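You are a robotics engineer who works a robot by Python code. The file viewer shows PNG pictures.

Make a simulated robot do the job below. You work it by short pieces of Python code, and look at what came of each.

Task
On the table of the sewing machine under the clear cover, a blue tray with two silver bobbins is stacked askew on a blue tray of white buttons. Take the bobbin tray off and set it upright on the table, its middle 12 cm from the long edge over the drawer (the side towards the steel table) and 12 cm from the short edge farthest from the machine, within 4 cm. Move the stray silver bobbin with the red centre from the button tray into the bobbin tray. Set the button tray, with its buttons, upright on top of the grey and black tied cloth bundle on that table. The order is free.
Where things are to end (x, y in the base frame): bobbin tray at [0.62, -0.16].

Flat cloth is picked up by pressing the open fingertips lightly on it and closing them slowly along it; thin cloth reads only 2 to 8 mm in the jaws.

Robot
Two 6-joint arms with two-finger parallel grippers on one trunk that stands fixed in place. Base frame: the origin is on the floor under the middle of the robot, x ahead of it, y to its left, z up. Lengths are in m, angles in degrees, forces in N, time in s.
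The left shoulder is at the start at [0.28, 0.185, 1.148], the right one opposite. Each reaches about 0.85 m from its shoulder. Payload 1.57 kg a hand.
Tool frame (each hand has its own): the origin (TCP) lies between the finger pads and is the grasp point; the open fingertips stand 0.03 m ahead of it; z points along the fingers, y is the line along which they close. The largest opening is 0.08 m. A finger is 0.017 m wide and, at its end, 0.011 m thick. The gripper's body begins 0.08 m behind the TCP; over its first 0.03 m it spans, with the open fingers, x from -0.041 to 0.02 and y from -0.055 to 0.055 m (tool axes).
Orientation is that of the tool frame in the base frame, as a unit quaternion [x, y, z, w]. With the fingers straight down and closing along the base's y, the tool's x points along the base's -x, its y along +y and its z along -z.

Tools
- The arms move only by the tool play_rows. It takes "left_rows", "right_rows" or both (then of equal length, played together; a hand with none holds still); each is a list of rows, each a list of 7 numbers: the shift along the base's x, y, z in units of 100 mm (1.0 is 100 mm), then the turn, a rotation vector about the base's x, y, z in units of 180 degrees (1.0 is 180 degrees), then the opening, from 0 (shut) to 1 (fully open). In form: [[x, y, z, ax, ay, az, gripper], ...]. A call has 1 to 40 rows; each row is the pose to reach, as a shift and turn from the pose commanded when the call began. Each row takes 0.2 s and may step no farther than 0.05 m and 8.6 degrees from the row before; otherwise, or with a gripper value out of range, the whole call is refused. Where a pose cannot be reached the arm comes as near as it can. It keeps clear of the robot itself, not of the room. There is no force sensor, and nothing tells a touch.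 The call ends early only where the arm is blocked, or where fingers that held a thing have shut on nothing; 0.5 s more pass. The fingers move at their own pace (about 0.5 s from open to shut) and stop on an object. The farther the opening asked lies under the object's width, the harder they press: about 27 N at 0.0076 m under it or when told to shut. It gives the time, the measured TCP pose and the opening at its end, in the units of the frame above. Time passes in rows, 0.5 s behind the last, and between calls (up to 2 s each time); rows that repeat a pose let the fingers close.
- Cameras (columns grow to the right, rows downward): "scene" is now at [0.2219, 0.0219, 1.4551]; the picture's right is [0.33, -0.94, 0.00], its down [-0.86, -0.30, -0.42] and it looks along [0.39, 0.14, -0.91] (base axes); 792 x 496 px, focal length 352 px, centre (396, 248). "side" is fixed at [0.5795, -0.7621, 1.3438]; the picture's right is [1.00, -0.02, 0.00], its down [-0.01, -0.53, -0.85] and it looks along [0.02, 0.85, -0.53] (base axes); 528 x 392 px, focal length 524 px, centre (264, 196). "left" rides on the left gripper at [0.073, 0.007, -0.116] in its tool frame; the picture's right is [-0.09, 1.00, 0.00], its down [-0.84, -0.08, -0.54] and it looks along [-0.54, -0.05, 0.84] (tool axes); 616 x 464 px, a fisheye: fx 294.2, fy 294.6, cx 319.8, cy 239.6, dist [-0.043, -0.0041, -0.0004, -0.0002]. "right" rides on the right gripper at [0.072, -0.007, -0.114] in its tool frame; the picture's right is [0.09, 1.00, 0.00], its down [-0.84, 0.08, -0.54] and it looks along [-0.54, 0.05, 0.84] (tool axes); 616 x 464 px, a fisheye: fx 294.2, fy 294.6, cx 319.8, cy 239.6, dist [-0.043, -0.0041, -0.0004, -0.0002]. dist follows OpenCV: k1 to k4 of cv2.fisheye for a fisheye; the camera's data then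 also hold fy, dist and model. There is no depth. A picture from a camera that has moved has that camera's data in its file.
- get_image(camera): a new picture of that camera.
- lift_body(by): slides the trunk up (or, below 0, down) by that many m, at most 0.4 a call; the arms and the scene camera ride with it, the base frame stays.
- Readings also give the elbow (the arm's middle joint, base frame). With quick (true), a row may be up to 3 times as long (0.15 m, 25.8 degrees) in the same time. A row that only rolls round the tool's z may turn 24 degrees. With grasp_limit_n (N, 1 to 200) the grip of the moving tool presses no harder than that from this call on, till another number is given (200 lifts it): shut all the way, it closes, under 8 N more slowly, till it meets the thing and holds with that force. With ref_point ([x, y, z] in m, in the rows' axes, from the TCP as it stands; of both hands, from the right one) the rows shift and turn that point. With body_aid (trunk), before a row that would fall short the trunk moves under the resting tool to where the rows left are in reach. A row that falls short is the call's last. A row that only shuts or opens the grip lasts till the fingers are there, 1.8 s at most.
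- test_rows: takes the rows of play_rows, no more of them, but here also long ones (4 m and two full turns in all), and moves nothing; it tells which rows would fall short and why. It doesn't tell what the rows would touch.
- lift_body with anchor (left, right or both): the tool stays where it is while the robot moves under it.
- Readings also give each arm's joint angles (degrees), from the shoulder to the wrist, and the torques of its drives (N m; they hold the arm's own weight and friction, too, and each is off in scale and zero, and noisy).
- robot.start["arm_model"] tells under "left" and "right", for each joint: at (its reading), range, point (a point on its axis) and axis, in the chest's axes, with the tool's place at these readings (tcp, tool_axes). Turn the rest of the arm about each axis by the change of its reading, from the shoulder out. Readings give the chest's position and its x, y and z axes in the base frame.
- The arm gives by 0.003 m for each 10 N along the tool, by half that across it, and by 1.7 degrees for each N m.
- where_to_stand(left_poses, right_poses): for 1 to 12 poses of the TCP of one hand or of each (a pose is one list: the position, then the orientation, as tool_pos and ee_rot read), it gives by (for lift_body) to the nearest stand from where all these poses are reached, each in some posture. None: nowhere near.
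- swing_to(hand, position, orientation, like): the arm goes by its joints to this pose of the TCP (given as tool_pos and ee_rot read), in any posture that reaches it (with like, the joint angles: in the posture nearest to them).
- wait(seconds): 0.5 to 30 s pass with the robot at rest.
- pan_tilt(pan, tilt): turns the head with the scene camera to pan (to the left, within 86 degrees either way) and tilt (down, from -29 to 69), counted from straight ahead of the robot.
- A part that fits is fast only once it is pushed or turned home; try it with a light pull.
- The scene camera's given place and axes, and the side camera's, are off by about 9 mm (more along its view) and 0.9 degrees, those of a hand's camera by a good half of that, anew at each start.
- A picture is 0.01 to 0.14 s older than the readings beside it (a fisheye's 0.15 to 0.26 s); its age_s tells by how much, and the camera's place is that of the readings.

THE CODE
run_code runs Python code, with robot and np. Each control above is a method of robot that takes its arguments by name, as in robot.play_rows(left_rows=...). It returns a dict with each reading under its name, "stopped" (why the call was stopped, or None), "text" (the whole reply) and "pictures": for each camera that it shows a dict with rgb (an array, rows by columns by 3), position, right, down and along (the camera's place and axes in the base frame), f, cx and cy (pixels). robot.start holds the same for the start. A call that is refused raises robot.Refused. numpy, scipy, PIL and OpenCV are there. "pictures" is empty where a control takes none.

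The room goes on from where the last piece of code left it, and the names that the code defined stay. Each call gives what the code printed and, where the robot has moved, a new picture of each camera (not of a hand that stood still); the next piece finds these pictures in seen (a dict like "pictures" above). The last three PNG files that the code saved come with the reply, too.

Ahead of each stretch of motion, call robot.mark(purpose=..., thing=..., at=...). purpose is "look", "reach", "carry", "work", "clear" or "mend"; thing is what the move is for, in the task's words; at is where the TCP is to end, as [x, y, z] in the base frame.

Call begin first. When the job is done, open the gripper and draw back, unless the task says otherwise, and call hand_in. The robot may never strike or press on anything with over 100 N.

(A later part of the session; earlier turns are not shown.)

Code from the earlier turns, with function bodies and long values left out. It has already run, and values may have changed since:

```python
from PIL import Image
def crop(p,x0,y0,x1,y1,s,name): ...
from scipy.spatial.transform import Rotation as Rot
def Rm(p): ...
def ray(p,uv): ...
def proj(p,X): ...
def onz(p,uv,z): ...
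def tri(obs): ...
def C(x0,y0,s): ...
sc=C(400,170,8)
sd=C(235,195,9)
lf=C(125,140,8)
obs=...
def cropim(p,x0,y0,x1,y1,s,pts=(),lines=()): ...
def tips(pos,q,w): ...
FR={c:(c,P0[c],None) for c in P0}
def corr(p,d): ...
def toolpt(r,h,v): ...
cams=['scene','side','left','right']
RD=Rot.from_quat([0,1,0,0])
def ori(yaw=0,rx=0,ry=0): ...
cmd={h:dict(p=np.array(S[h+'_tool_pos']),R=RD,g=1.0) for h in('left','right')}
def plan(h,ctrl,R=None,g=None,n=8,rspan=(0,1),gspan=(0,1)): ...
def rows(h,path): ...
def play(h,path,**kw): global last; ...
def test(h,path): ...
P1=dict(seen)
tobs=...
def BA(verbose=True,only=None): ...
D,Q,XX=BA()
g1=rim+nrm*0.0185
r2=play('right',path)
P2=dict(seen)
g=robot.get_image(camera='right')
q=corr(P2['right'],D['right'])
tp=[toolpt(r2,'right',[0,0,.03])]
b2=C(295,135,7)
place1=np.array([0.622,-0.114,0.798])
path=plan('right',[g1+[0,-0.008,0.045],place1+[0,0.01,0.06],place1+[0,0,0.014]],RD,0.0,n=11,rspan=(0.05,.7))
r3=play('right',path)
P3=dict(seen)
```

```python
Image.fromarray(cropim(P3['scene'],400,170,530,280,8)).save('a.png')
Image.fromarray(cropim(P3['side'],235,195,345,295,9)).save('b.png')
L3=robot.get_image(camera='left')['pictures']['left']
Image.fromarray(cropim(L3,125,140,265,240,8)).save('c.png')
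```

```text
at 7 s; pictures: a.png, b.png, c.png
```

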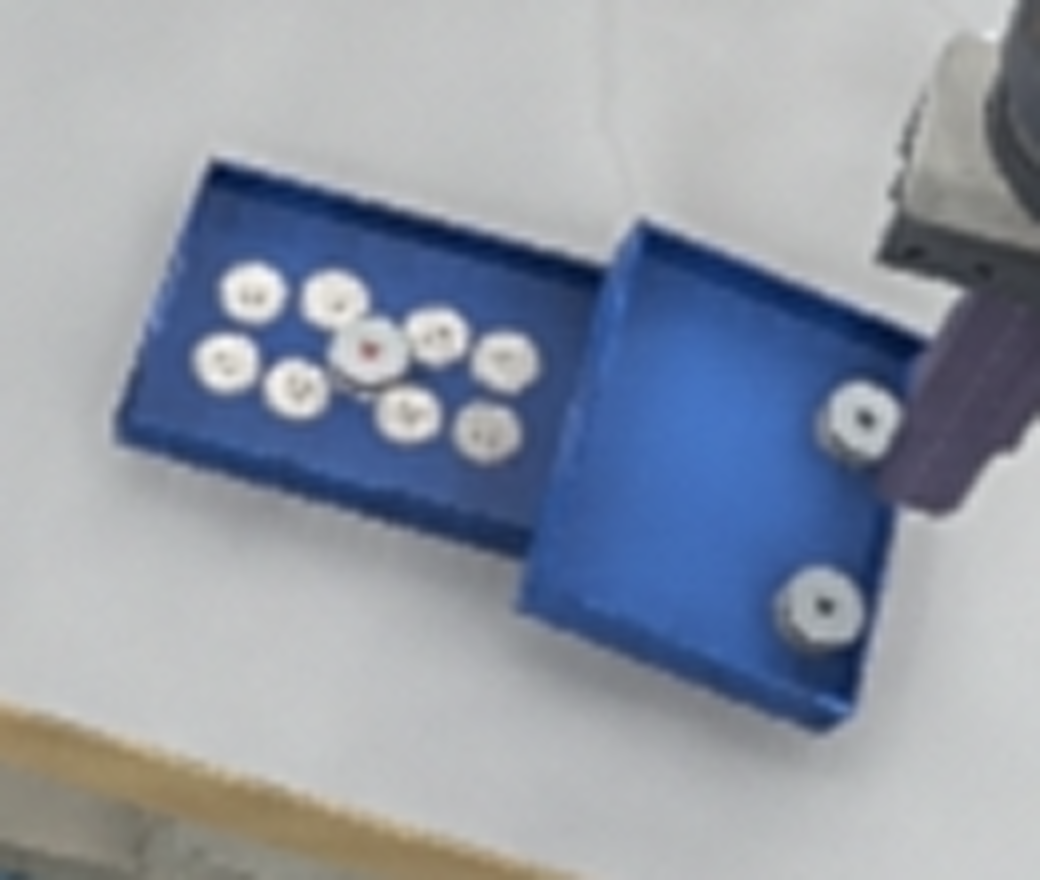

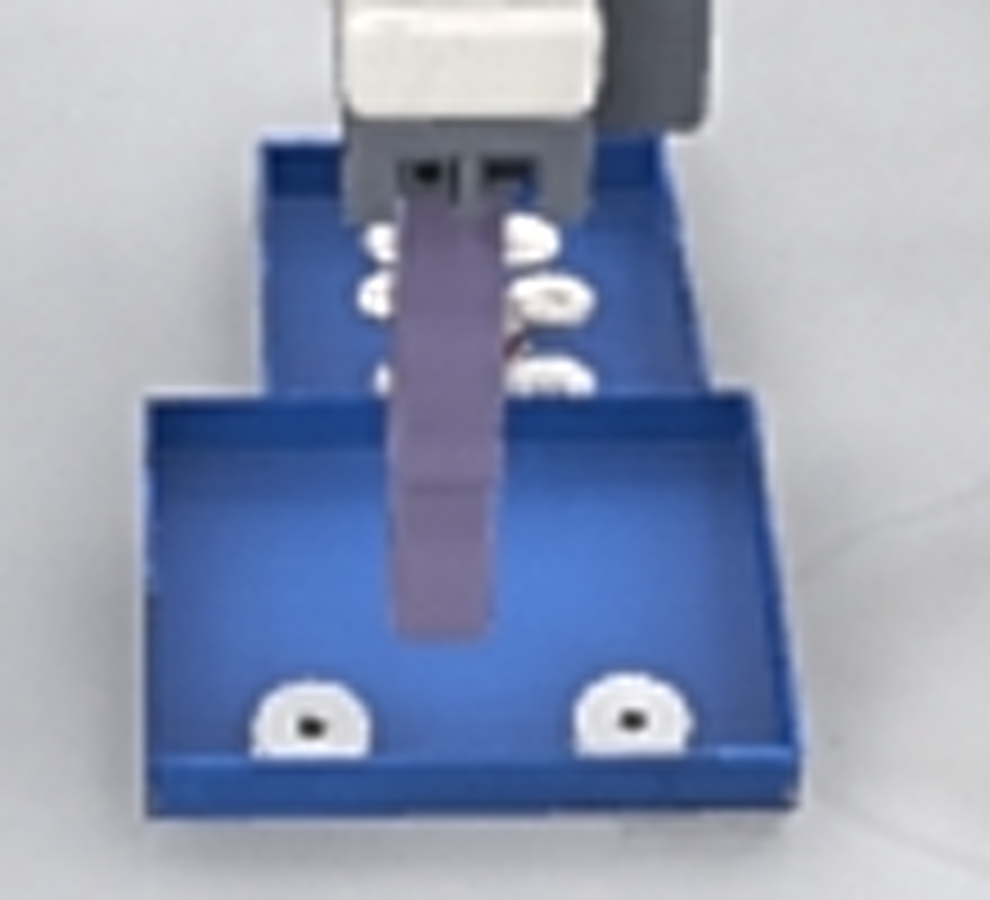

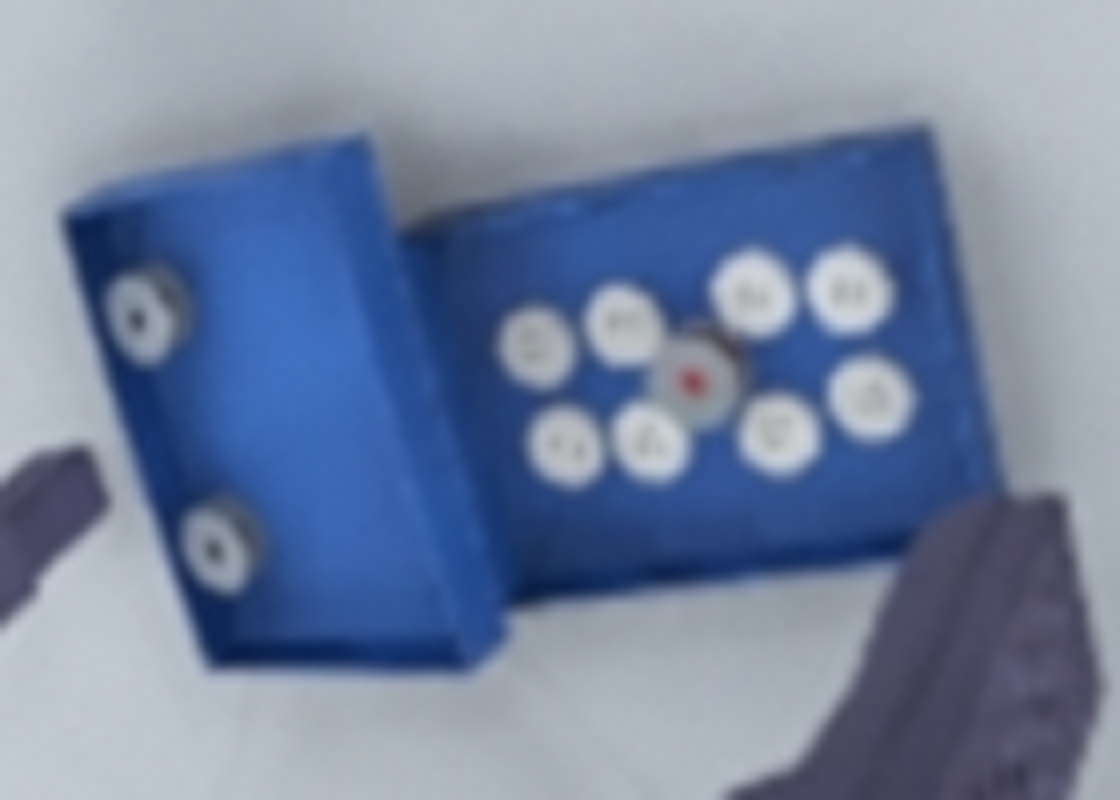

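```python
c3=C(290,100,5)
FR['r3']=('right',P3['right'],None)
for k,uv in dict(red=c3(947,639),E=c3(1273,474),F=c3(1104,869),u1=c3(1105,582),u2=c3(1060,693),u3=c3(1029,557),u4=c3(961,708),u5=c3(886,545),u6=c3(836,682)).items(): obs[k]['r3']=uv
obs['u7']=dict(scene=sc(487,432),left=lf(536,346),r3=c3(776,538))
obs['u8']=dict(scene=sc(505,360),left=lf(567,446),r3=c3(738,662))
obs['A2']=dict(scene=sc(856,708),side=sd(145,762),left=lf(60,216),r3=c3(123,88))
obs['B2']=dict(side=sd(145,400),r3=c3(813,215))
obs['C2']=dict(scene=sc(641,218),side=sd(753,392),left=lf(470,673),r3=c3(597,942))
obs['D2']=dict(side=sd(803,750),left=lf(208,672))
obs['b12']=dict(scene=sc(825,606),side=sd(311,726),left=lf(137,319),r3=c3(198,311))
obs['b22']=dict(scene=sc(864,418),side=sd(632,719),left=lf(213,550))
tobs.append(('out','side',r3,'right',-1,sd(441,643),.5))
tobs.append(('out','left',r3,'right',1,lf(100,474),1))
D,Q,XX=BA(only=['A2','B2','C2','D2','b12','b22','red','u3','u5','u7','u8','E','F'])
for a,b in(('B2','A2'),('C2','D2')):
    d=XX[a]-XX[b]; print(np.linalg.norm(d),np.degrees(np.arctan2(d[2],d[1])))
```

```text
scene [-0.0008  0.0028  0.0111] [0.785  0.1841 0.7151]
side [-0.0026  0.0009  0.0041] [ 0.5693 -0.05   -0.2043]
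left [-0.0067  0.0009 -0.0043] [ 0.2288 -0.0028 -0.0437]
right [ 0.0042 -0.0018 -0.0162] [ 0.0611 -0.1303 -0.3126]
red [0.6397 0.0495 0.773 ] [0.0007 0.0006 0.0014] {'scene': [-0.1, 0.0], 'side': [0.1, 0.0], 'left': [-0.0, 0.1], 'right': [0.0, 0.0], 'r1': [-0.2, -0.0], 'r2': [0.1, -0.1], 'r3': [0.2, 0.0]}
E [0.595  0.1095 0.7777] [0.001  0.002  0.0025] {'scene': [-0.1, -0.2], 'side': [-0.2, -0.1], 'right': [0.7, 0.3], 'r1': [0.0, -0.3], 'r2': [-0.2, -0.0], 'r3': [-0.3, 0.2]}
F [0.6834 0.1091 0.779 ] [0.0016 0.0019 0.0024] {'scene': [-0.3, -0.4], 'side': [-0.4, -0.1], 'right': [-0.1, 0.3], 'r1': [-0.0, -0.2], 'r2': [-0.1, 0.0], 'r3': [-0.2, 0.1]}
u3 [0.6244 0.0653 0.7672] [0.0007 0.0006 0.0014] {'scene': [-0.0, 0.2], 'side': [-0.0, -0.2], 'left': [0.1, 0.1], 'right': [-0.1, -0.0], 'r1': [0.1, -0.1], 'r2': [-0.0, 0.0], 'r3': [-0.1, 0.0]}
u5 [0.6269 0.0342 0.767 ] [0.0007 0.0006 0.0014] {'scene': [-0.0, 0.1], 'left': [0.0, 0.0], 'right': [-0.1, -0.1], 'r1': [-0.1, -0.0], 'r2': [-0.0, -0.1], 'r3': [0.1, 0.2]}
u7 [0.6281 0.0122 0.7675] [0.0007 0.0006 0.0015] {'scene': [-0.0, -0.1], 'left': [-0.0, 0.1], 'r3': [-0.0, -0.0]}
u8 [0.6522 0.0129 0.7669] [0.0008 0.0006 0.0015] {'scene': [0.0, 0.1], 'left': [0.0, -0.0], 'r3': [0.0, 0.0]}
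A2 [ 0.5709 -0.0985  0.7784] [0.0009 0.0008 0.0022] {'scene': [0.1, 0.9], 'side': [0.3, 0.1], 'left': [-0.8, -0.5], 'r3': [0.2, 0.4]}
B2 [ 0.57   -0.0106  0.7953] [0.001  0.0021 0.0036] {'side': [-0.2, 0.1], 'r3': [-0.0, 0.1]}
C2 [ 0.6893 -0.0109  0.797 ] [0.0013 0.001  0.0019] {'scene': [0.1, -0.2], 'side': [-0.1, -0.3], 'left': [0.2, -0.0], 'r3': [-0.1, -0.1]}
D2 [ 0.69   -0.0973  0.7787] [0.0015 0.002  0.0023] {'side': [-0.1, 0.0], 'left': [0.0, 0.1]}
b12 [ 0.601  -0.0856  0.7756] [0.0007 0.0006 0.0014] {'scene': [0.3, -0.0], 'side': [0.1, 0.1], 'left': [-0.1, 0.0], 'r3': [0.1, -0.0]}
b22 [ 0.6601 -0.0844  0.7758] [0.0007 0.0008 0.0014] {'scene': [0.3, 0.1], 'side': [-0.1, -0.1], 'left': [0.2, 0.0]}
{'out': array([0.    , 0.0098, 0.029 ]), 'in': array([-0.0002,  0.0009,  0.0285])} [('left', [-0.8, 0.2]), ('left', [-0.5, 0.4]), ('right', [0.8, -1.1]), ('right', [-0.7, -2.0]), ('r1', [-0.0, 2.4]), ('r1', [0.8, 0.8]), ('scene', [-0.2, 0.3]), ('scene', [-1.6, -0.0]), ('side', [-0.3, -0.2]), ('side', [-0.1, 0.1]), ('side', [0.0, -0.3]), ('side', [0.2, 0.3]), ('left', [-1.3, 0.1])]
0.08957175485754976 10.879016611755471
0.08835964644760944 11.941081030465677
at 7 s; pictures: none, as the robot has not moved
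```

```python
rim=np.array([0.6298,-0.0115,0.7968]); Rg=ori(0.2,11.9); nrm=-Rg.apply([0,0,1])
g1=rim+nrm*0.0135
path=plan('right',[rim+nrm*0.065+[0,-0.02,0],rim+nrm*0.075+[0,0.004,0],rim+nrm*0.055,g1],Rg,0.3,n=9,rspan=(0,.6),gspan=(0,.4))
for p,R,g in path: print([ (Rg.inv().apply(p+R.apply([0,s*g*.04,.029])-rim))[1:] for s in(-1,1)])
```

```text
[array([-0.0737, -0.0321]), array([-0.0703, -0.0314])]
[array([-0.0643, -0.0344]), array([-0.0551, -0.033 ])]
[array([-0.0521, -0.0369]), array([-0.0353, -0.0351])]
[array([-0.0373, -0.0383]), array([-0.0134, -0.0369])]
[array([-0.019 , -0.0335]), array([ 0.005 , -0.0333])]
[array([-0.0124, -0.018 ]), array([ 0.0116, -0.018 ])]
[array([-0.0119, -0.003 ]), array([ 0.0121, -0.003 ])]
[array([-0.012 ,  0.0087]), array([0.012 , 0.0087])]
[array([-0.012 ,  0.0155]), array([0.012 , 0.0155])]
at 7 s; pictures: none, as the robot has not moved
```

```python
robot.mark(purpose='mend',thing='blue tray with two silver bobbins',at=g1.tolist())
r4=play('right',path)
P4={c:robot.get_image(camera=c)['pictures'][c] for c in cams}
Image.fromarray(cropim(P4['left'],125,140,265,240,8)).save('a.png')
Image.fromarray(cropim(P4['side'],235,195,345,295,9)).save('b.png')
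Image.fromarray(cropim(corr(P4['right'],D['right']),140,100,400,320,4,[XX[k] for k in('A2','B2','C2','D2','b12','b22','red','u7')])).save('c.png')
print(Rg.inv().apply(np.array(r4['right_tool_pos'])-rim))
```

```text
stopped None t 8.9 pos [0.6294, -0.0134, 0.8112] cmd [ 0.6298 -0.0143  0.81  ] rot err [-0.42  0.1  -0.07] w 0.0243
 joints [-19.8, 54.2, 0.0, 115.9, 60.7, 12.6, -40.0] tq [0.22, -12.87, 0.19, -2.19, 0.24, 0.09, -0.01] chest [0.2798, 0.0005, 1.1485]
[ 0.0004  0.0011 -0.0145]
at 9 s; pictures: scene, right, side, a.png, b.png, c.png
```

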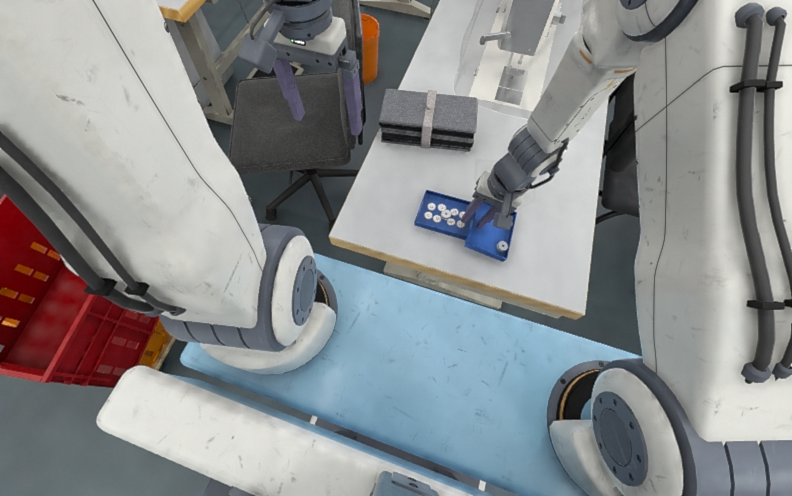

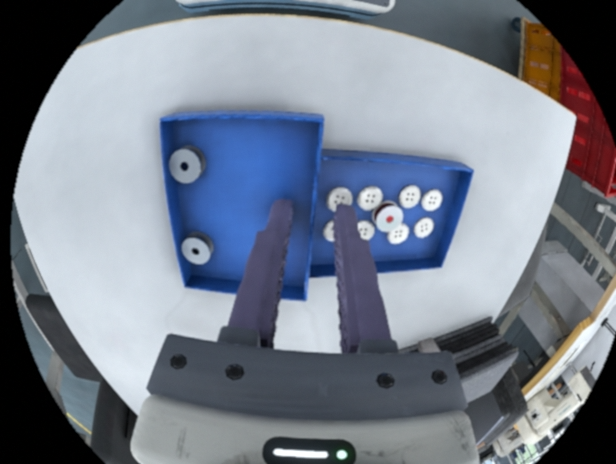

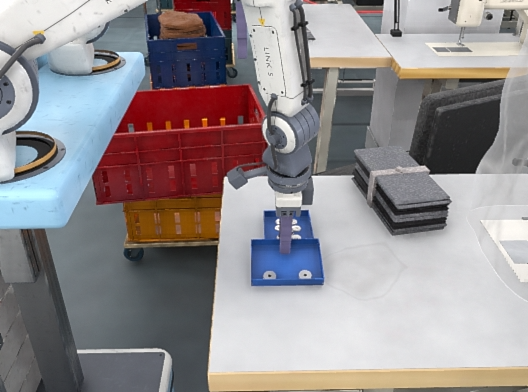

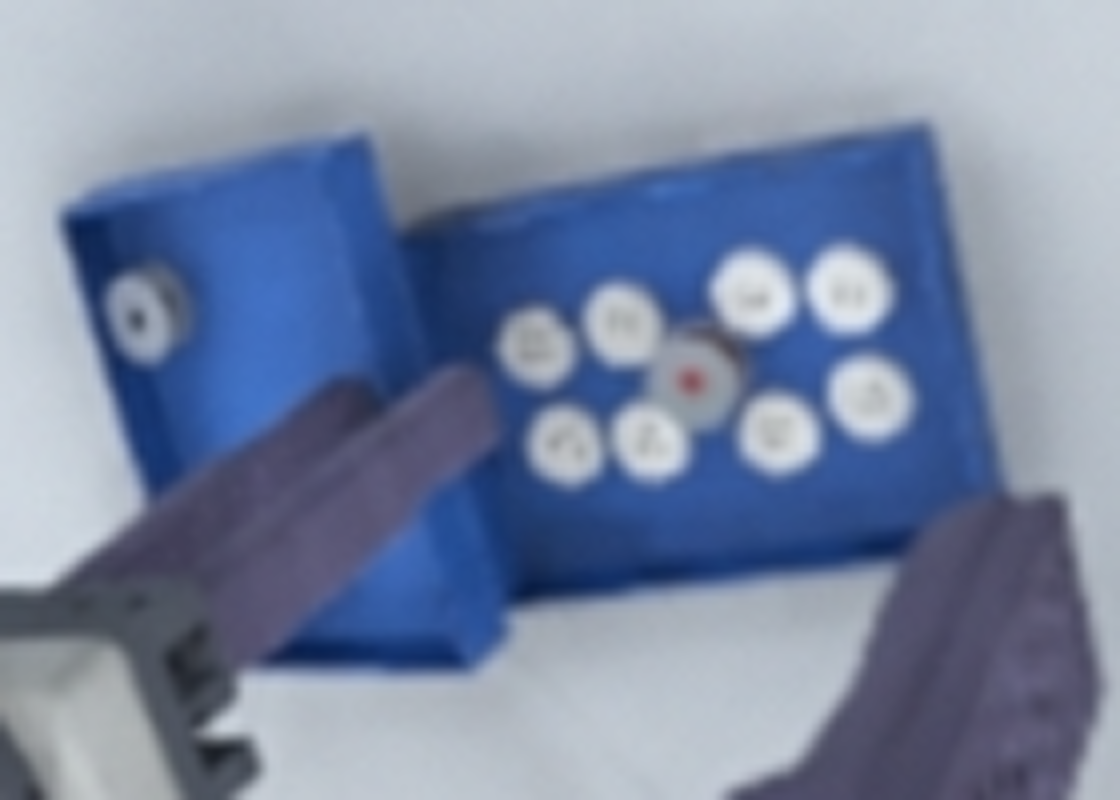

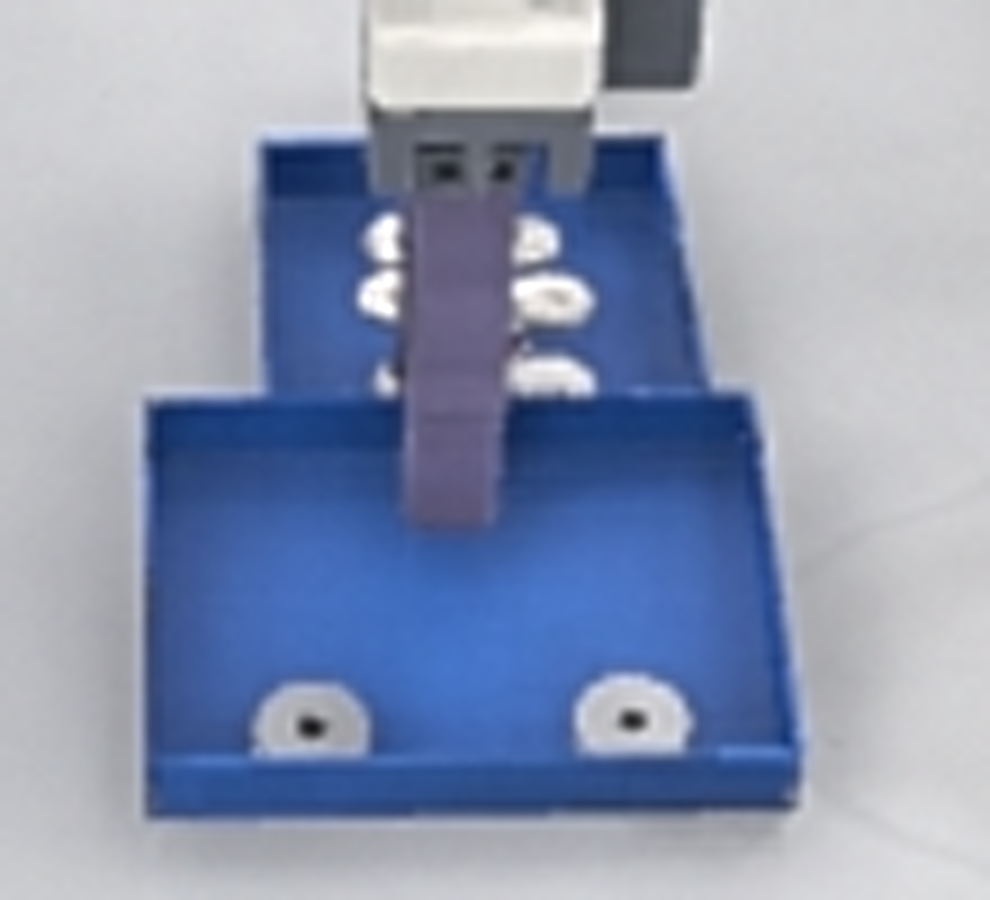

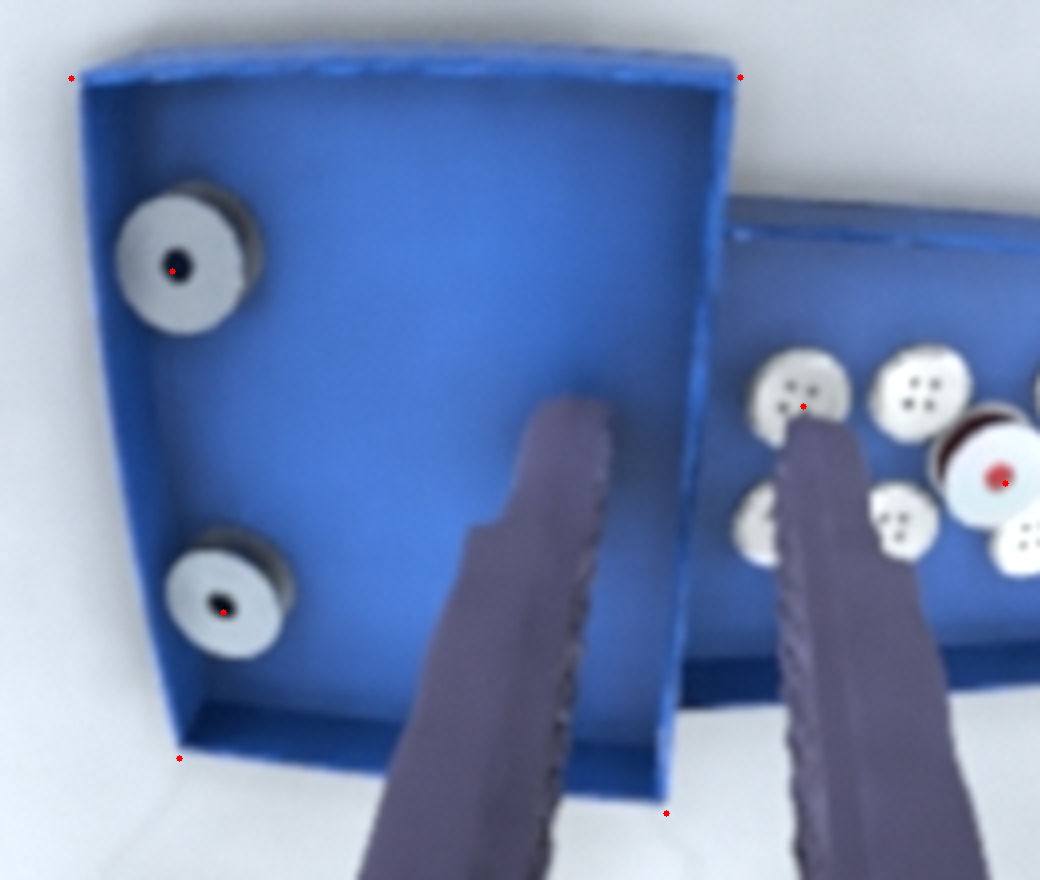

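```python
r5=play('right',[(g1,Rg,0.0)]*3,grasp_limit_n=14)
def snap(): return {c:robot.get_image(camera=c)['pictures'][c] for c in cams}
P5=snap()
Image.fromarray(cropim(P5['left'],125,140,265,240,8)).save('a.png')
Image.fromarray(cropim(P5['side'],235,195,345,295,9)).save('b.png')
Image.fromarray(cropim(corr(P5['right'],D['right']),140,100,400,320,4,[XX[k] for k in('A2','B2','C2','D2','b12','b22','red','u7')])).save('c.png')
print(Rg.inv().apply(np.array(r5['right_tool_pos'])-rim))
```

```text
stopped None t 10.4 pos [0.6298, -0.0127, 0.8091] cmd [ 0.6298 -0.0143  0.81  ] rot err [-0.08 -0.   -0.2 ] w 0.0008
 joints [-19.6, 54.2, 0.0, 115.9, 62.4, 12.7, -41.9] tq [0.64, -12.38, 0.17, -1.18, -0.02, 0.01, 0.08] chest [0.2799, 0.0006, 1.1484]
[ 0.      0.0014 -0.0123]
at 10 s; pictures: scene, right, side, a.png, b.png, c.png
```

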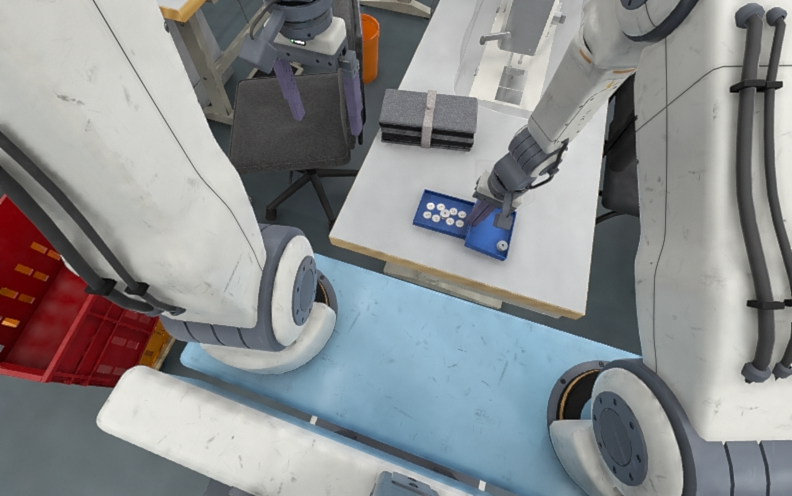

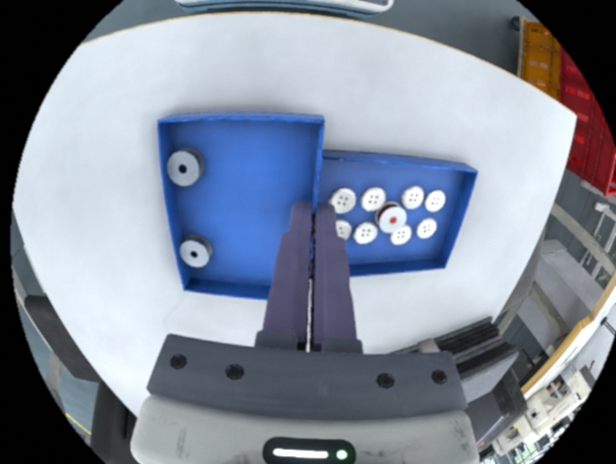

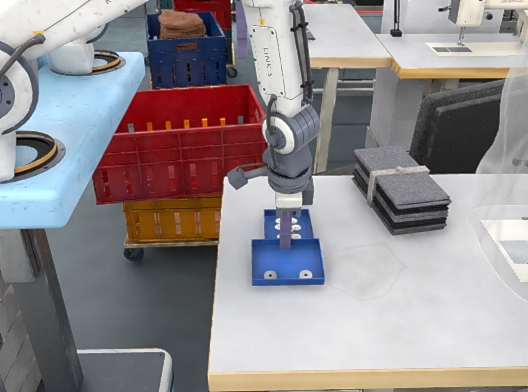

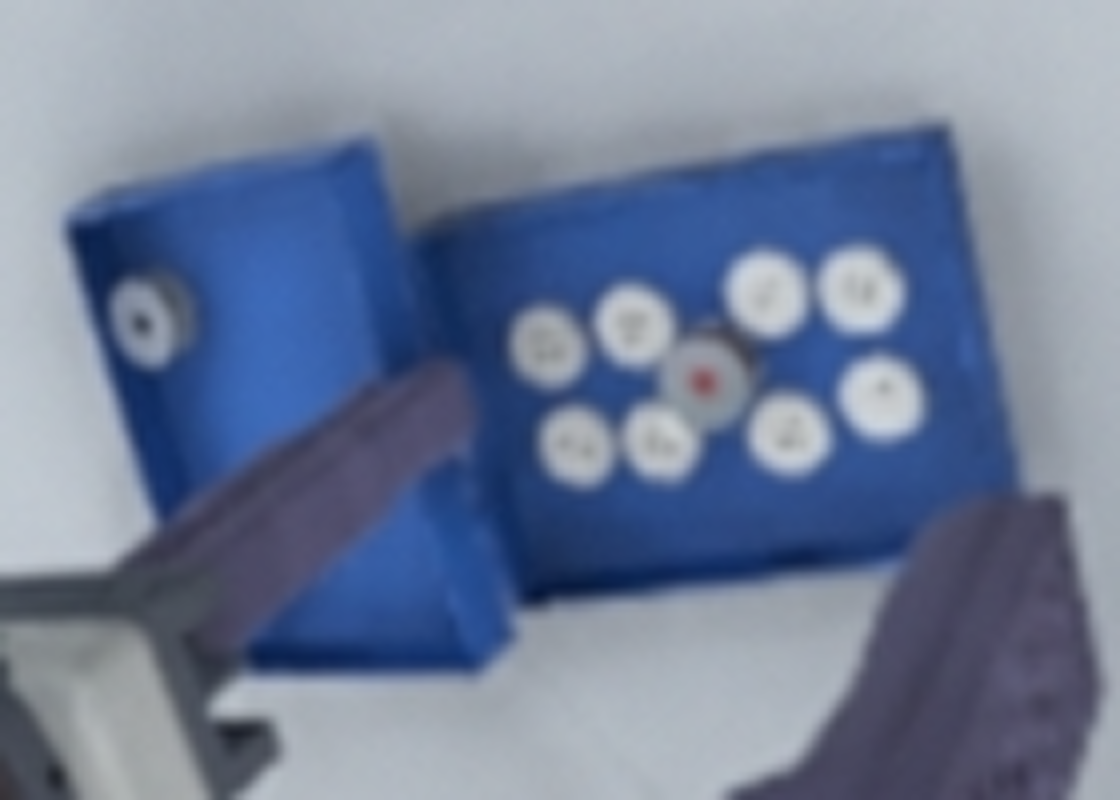

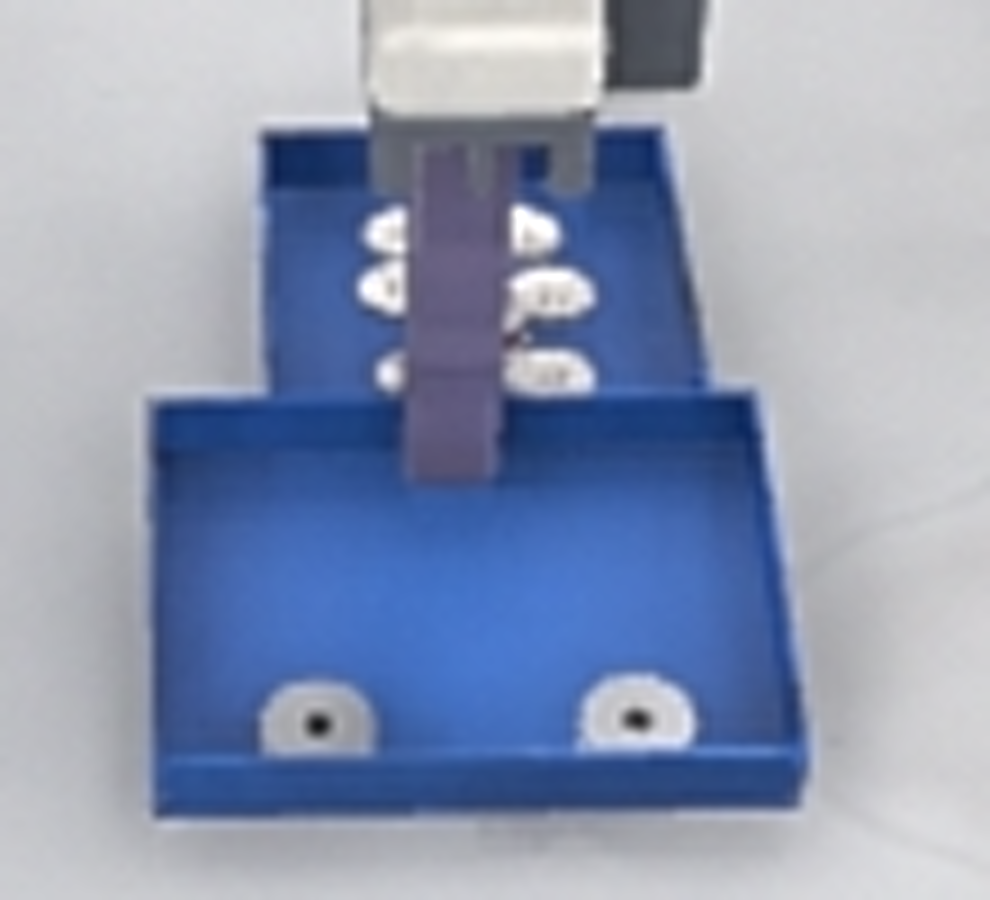

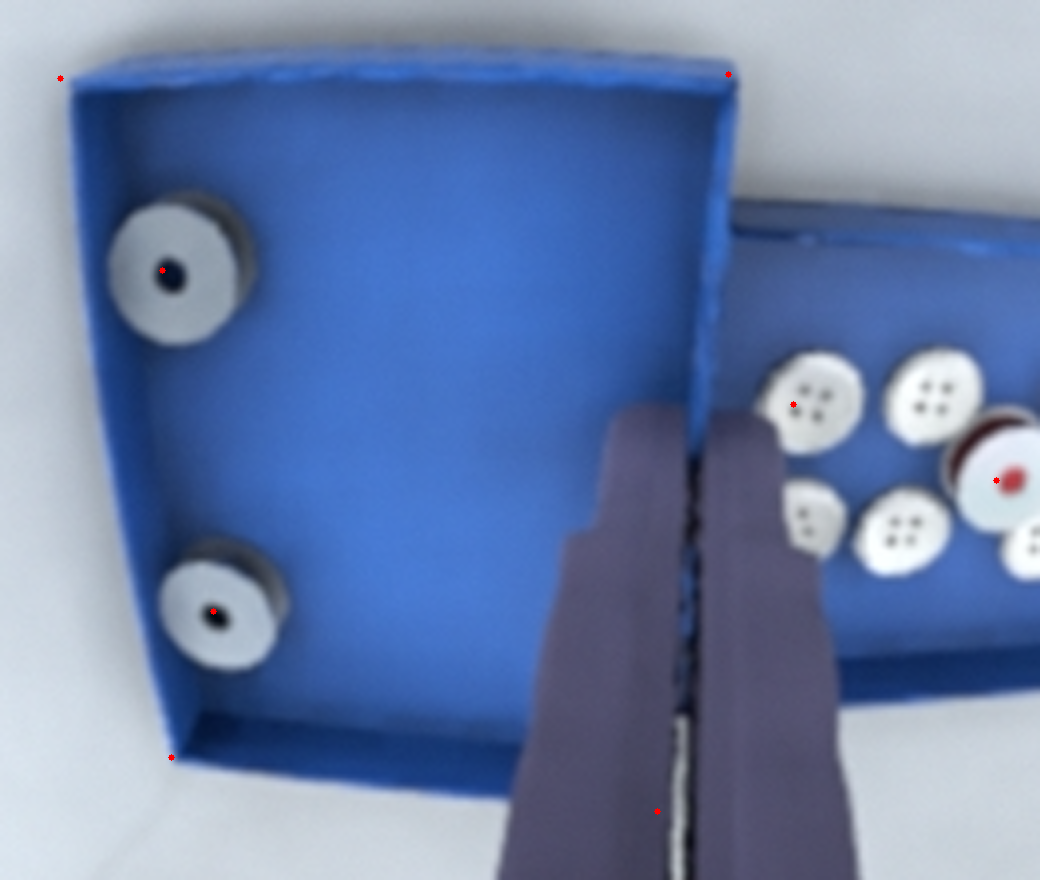

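```python
place1=np.array([0.622,-0.114,0.7915])
robot.mark(purpose='carry',thing='blue tray with two silver bobbins',at=place1.tolist())
path=plan('right',[g1+[0,-0.006,0.013]],ori(0.2,9),0.0,n=4)
r6=play('right',path)
P6=snap()
Image.fromarray(cropim(P6['left'],115,140,255,240,8)).save('a.png')
Image.fromarray(cropim(P6['side'],235,195,345,295,9)).save('b.png')
Image.fromarray(cropim(P6['right'],140,100,400,320,4)).save('c.png')
```

```text
stopped None t 11.8 pos [0.629, -0.0195, 0.8212] cmd [ 0.6298 -0.0203  0.823 ] rot err [-0.05  0.11 -0.19] w 0.0008
 joints [-20.5, 52.0, 0.0, 116.4, 44.4, 12.0, -23.2] tq [0.56, -14.55, 0.17, -2.13, 0.0, 0.16, 0.05] chest [0.28, 0.0006, 1.1483]
at 12 s; pictures: scene, right, side, a.png, b.png, c.png
```

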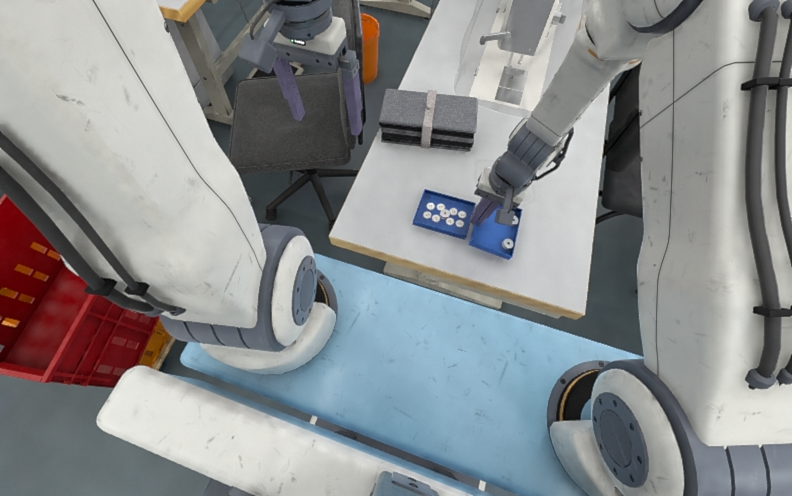

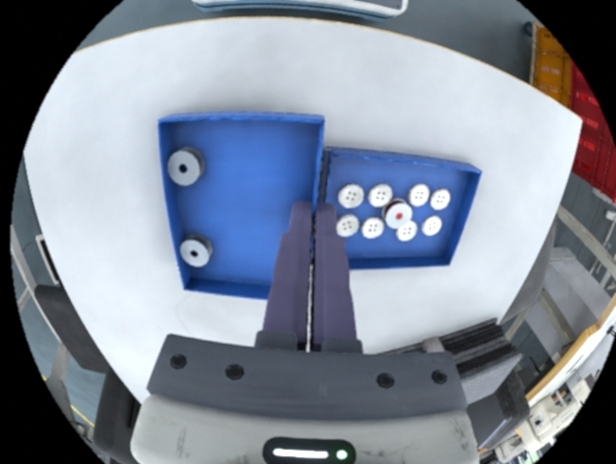

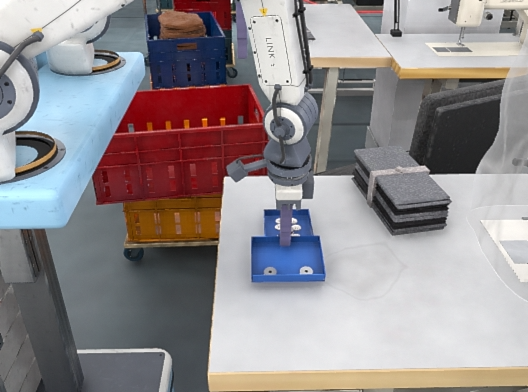

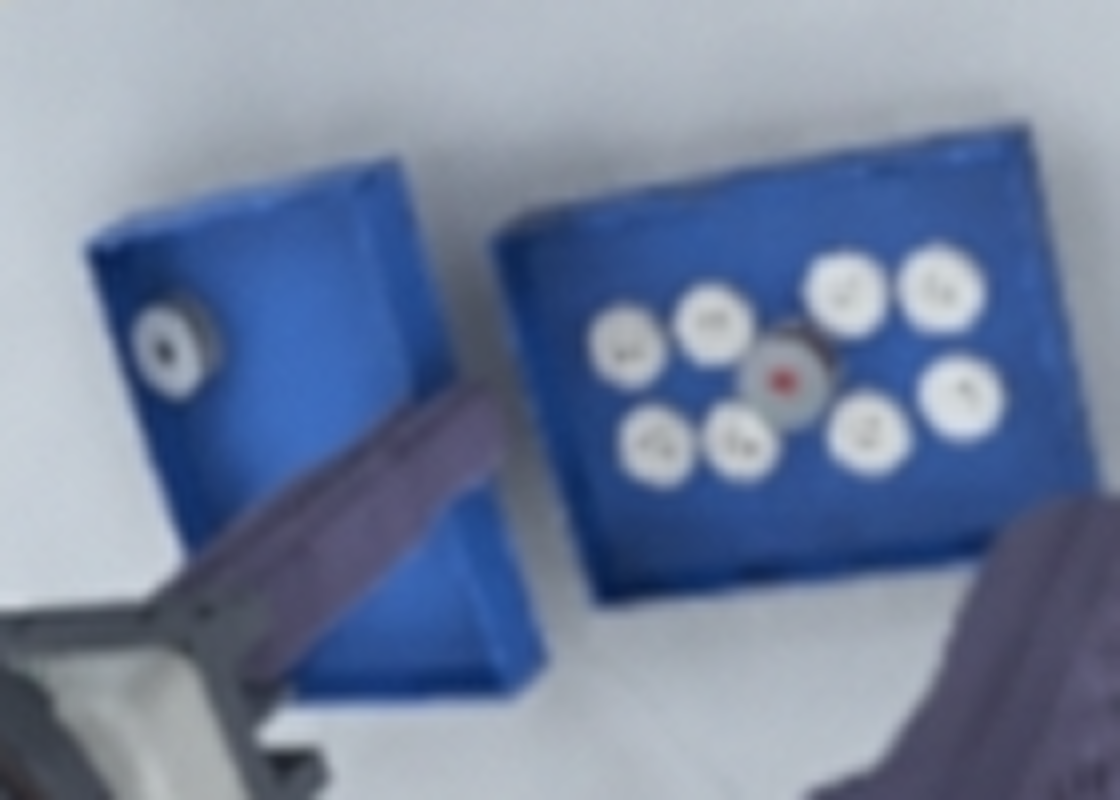

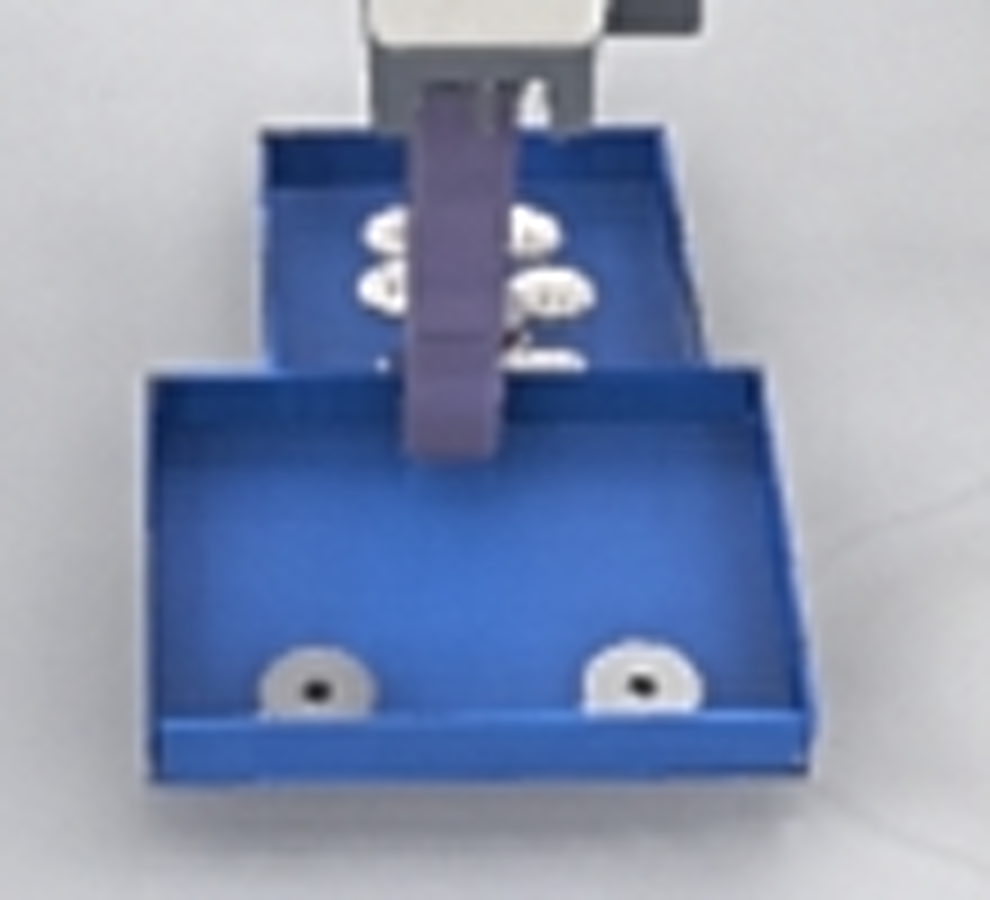

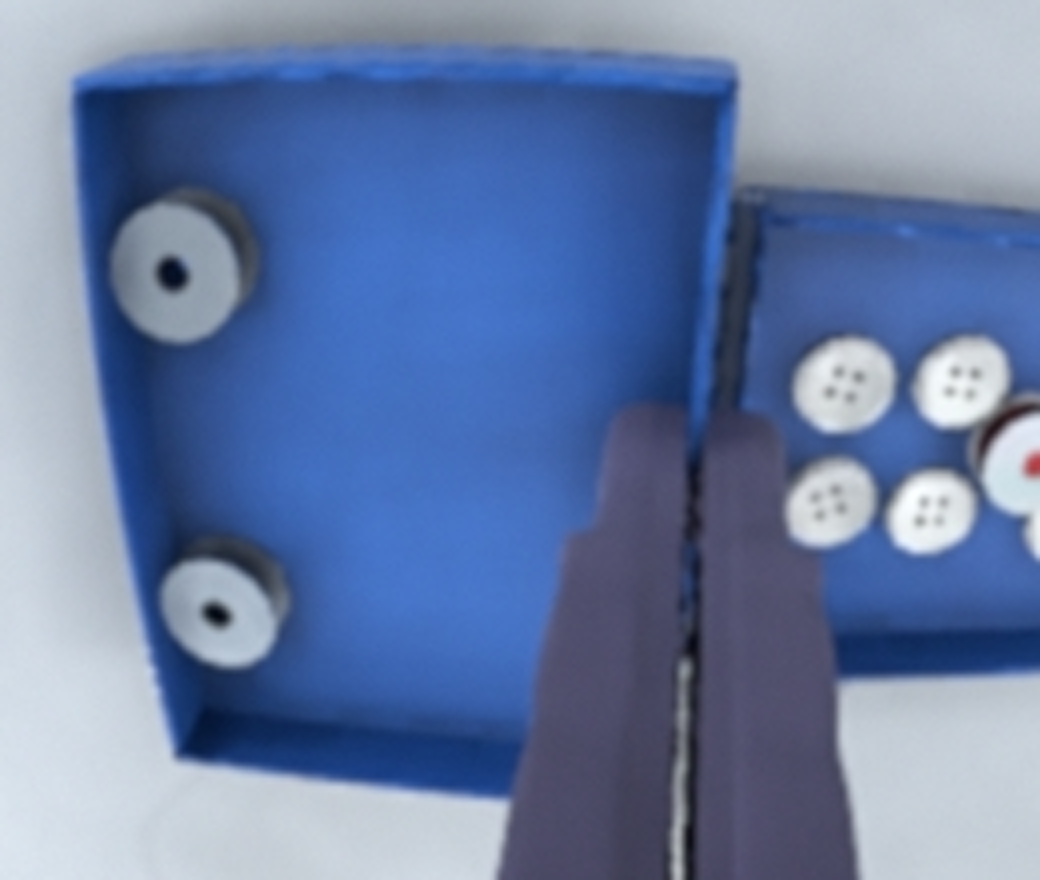

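```python
place1=np.array([0.622,-0.114,0.792])
path=plan('right',[[0.626,-0.07,0.828],place1+[0,0,0.032],place1],RD,0.0,n=11,rspan=(0,.65))
r7=play('right',path)
P7=snap()
Image.fromarray(cropim(P7['side'],235,250,355,350,8)).save('b.png')
Image.fromarray(cropim(P7['right'],140,100,400,320,4)).save('c.png')
Image.fromarray(cropim(P7['left'],85,150,205,250,8)).save('a.png')
```

```text
stopped None t 14.4 pos [0.6221, -0.1133, 0.7932] cmd [ 0.622 -0.114  0.792] rot err [ 0.11  0.34 -0.34] w 0.0008
 joints [-11.8, 55.4, 0.0, 119.9, 1.5, 4.8, 10.7] tq [1.57, -11.86, 0.13, -1.26, -0.06, -0.02, 0.09] chest [0.2798, 0.0007, 1.1485]
at 14 s; pictures: scene, right, side, b.png, c.png, a.png
```

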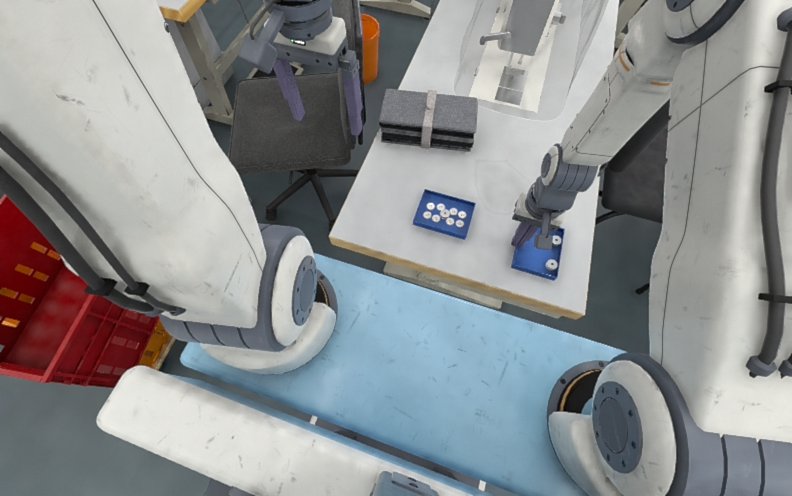

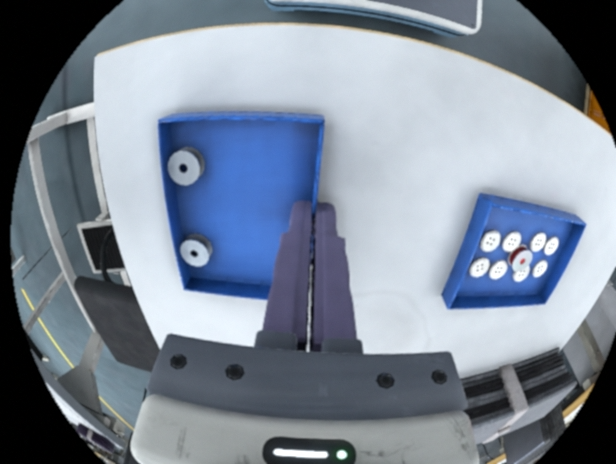

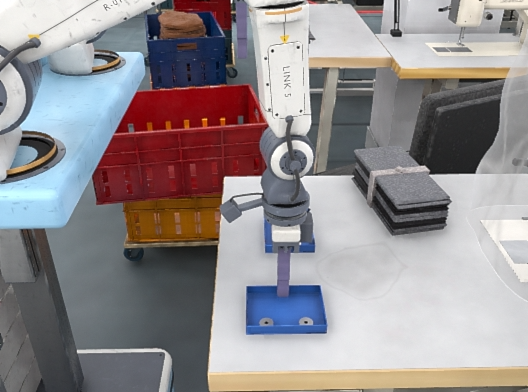

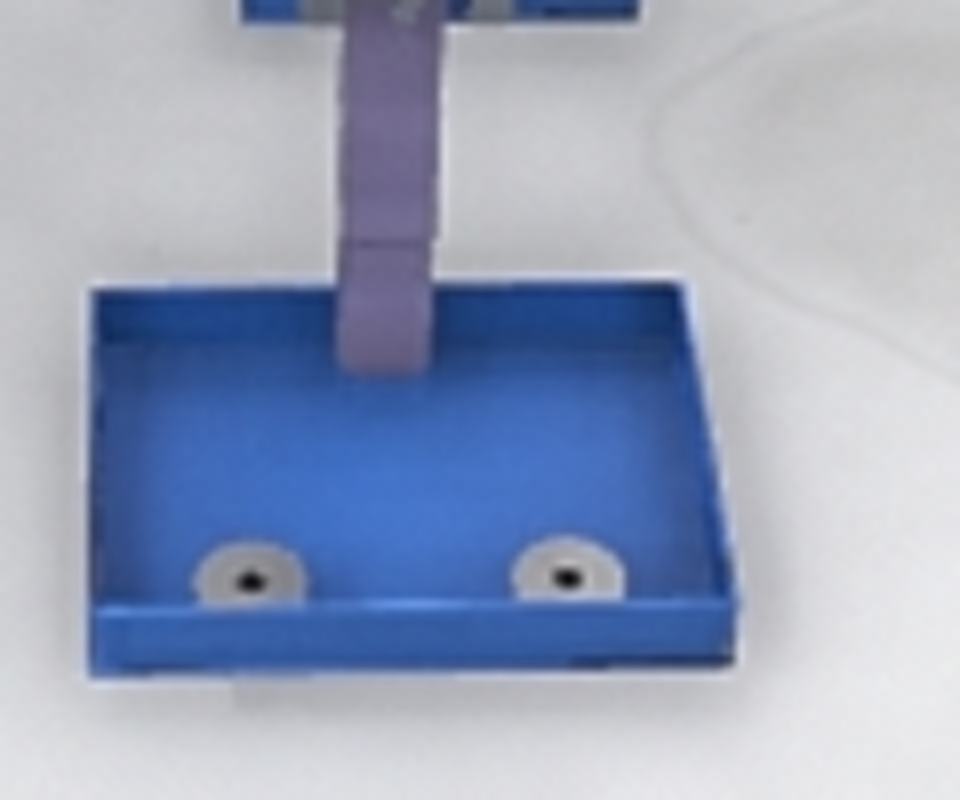

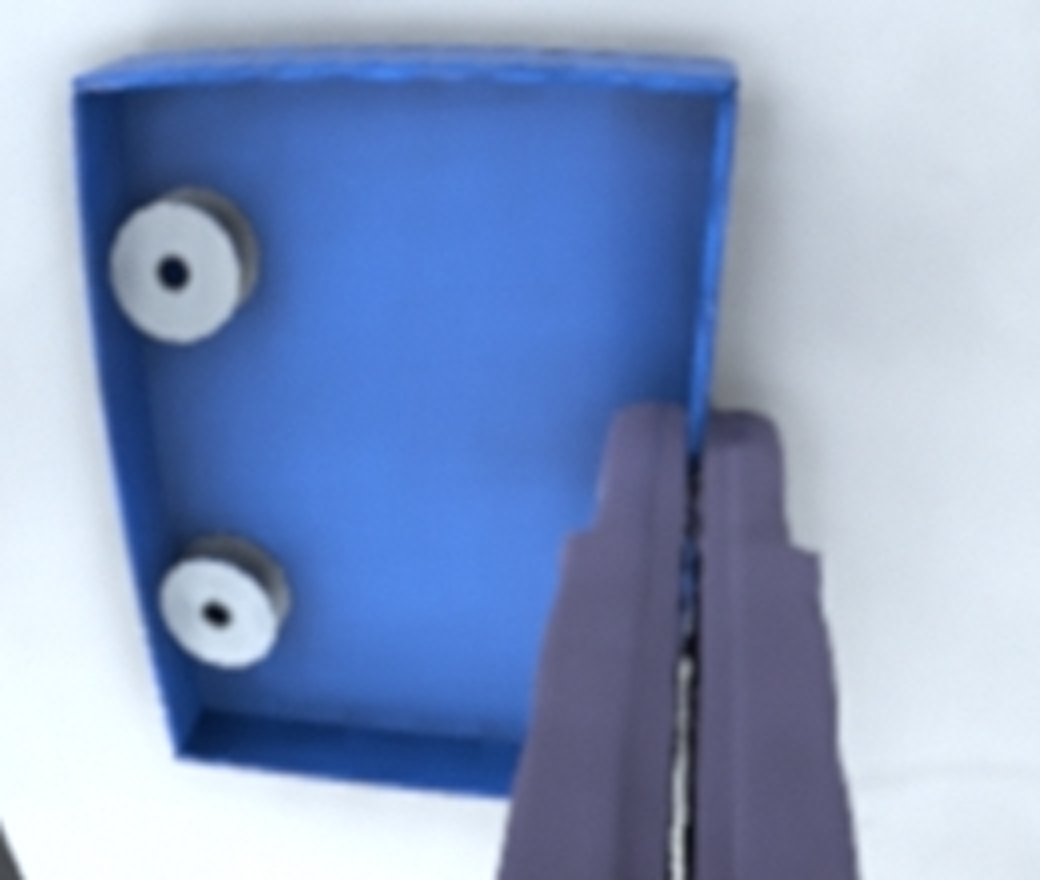

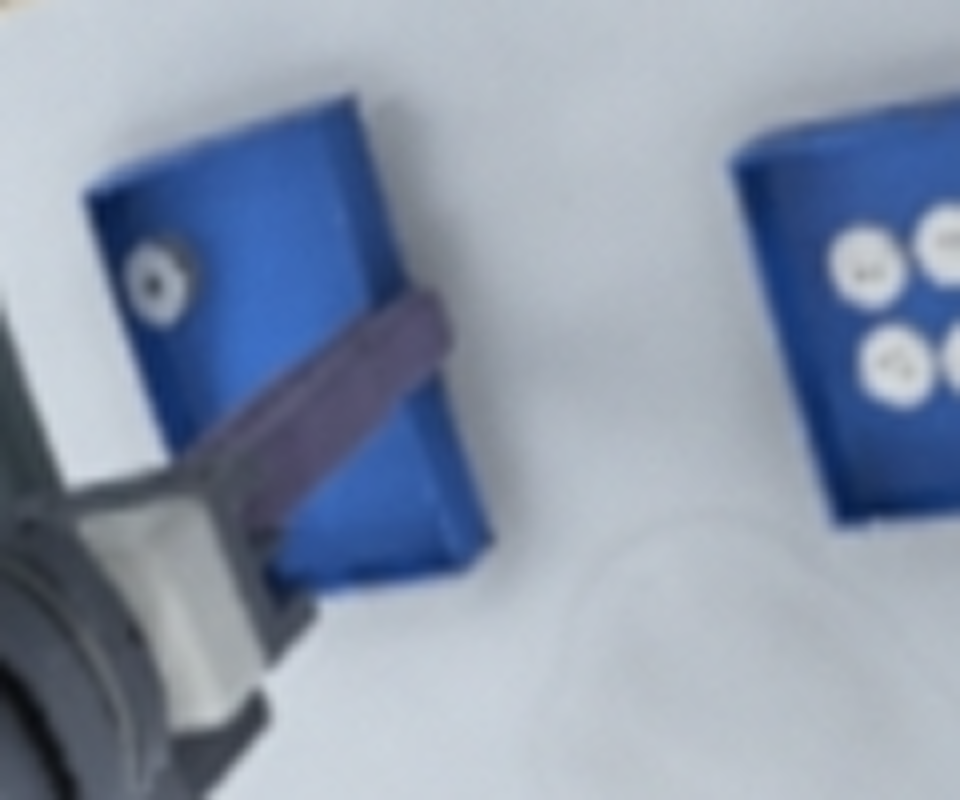

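```python
Image.fromarray(cropim(P7['scene'],400,180,490,250,10)).save('a.png')
Image.fromarray(cropim(P7['right'],435,185,595,315,7)).save('b.png')
Image.fromarray(cropim(P5['right'],320,145,490,285,7)).save('c.png')
Qs=corr(P7['scene'],D['scene']);Qd=corr(P7['side'],D['side']);Ql=corr(P7['left'],D['left']);Qr=corr(P7['right'],D['right'])
print('b1 now',tri([(Qd,C(235,250,8)(251,581)),(Ql,C(85,150,8)(154,285)),(Qr,C(140,100,4)(173,272))]))
```

```text
b1 now [ 0.5931 -0.1898  0.7734]
at 14 s; pictures: a.png, b.png, c.png
```

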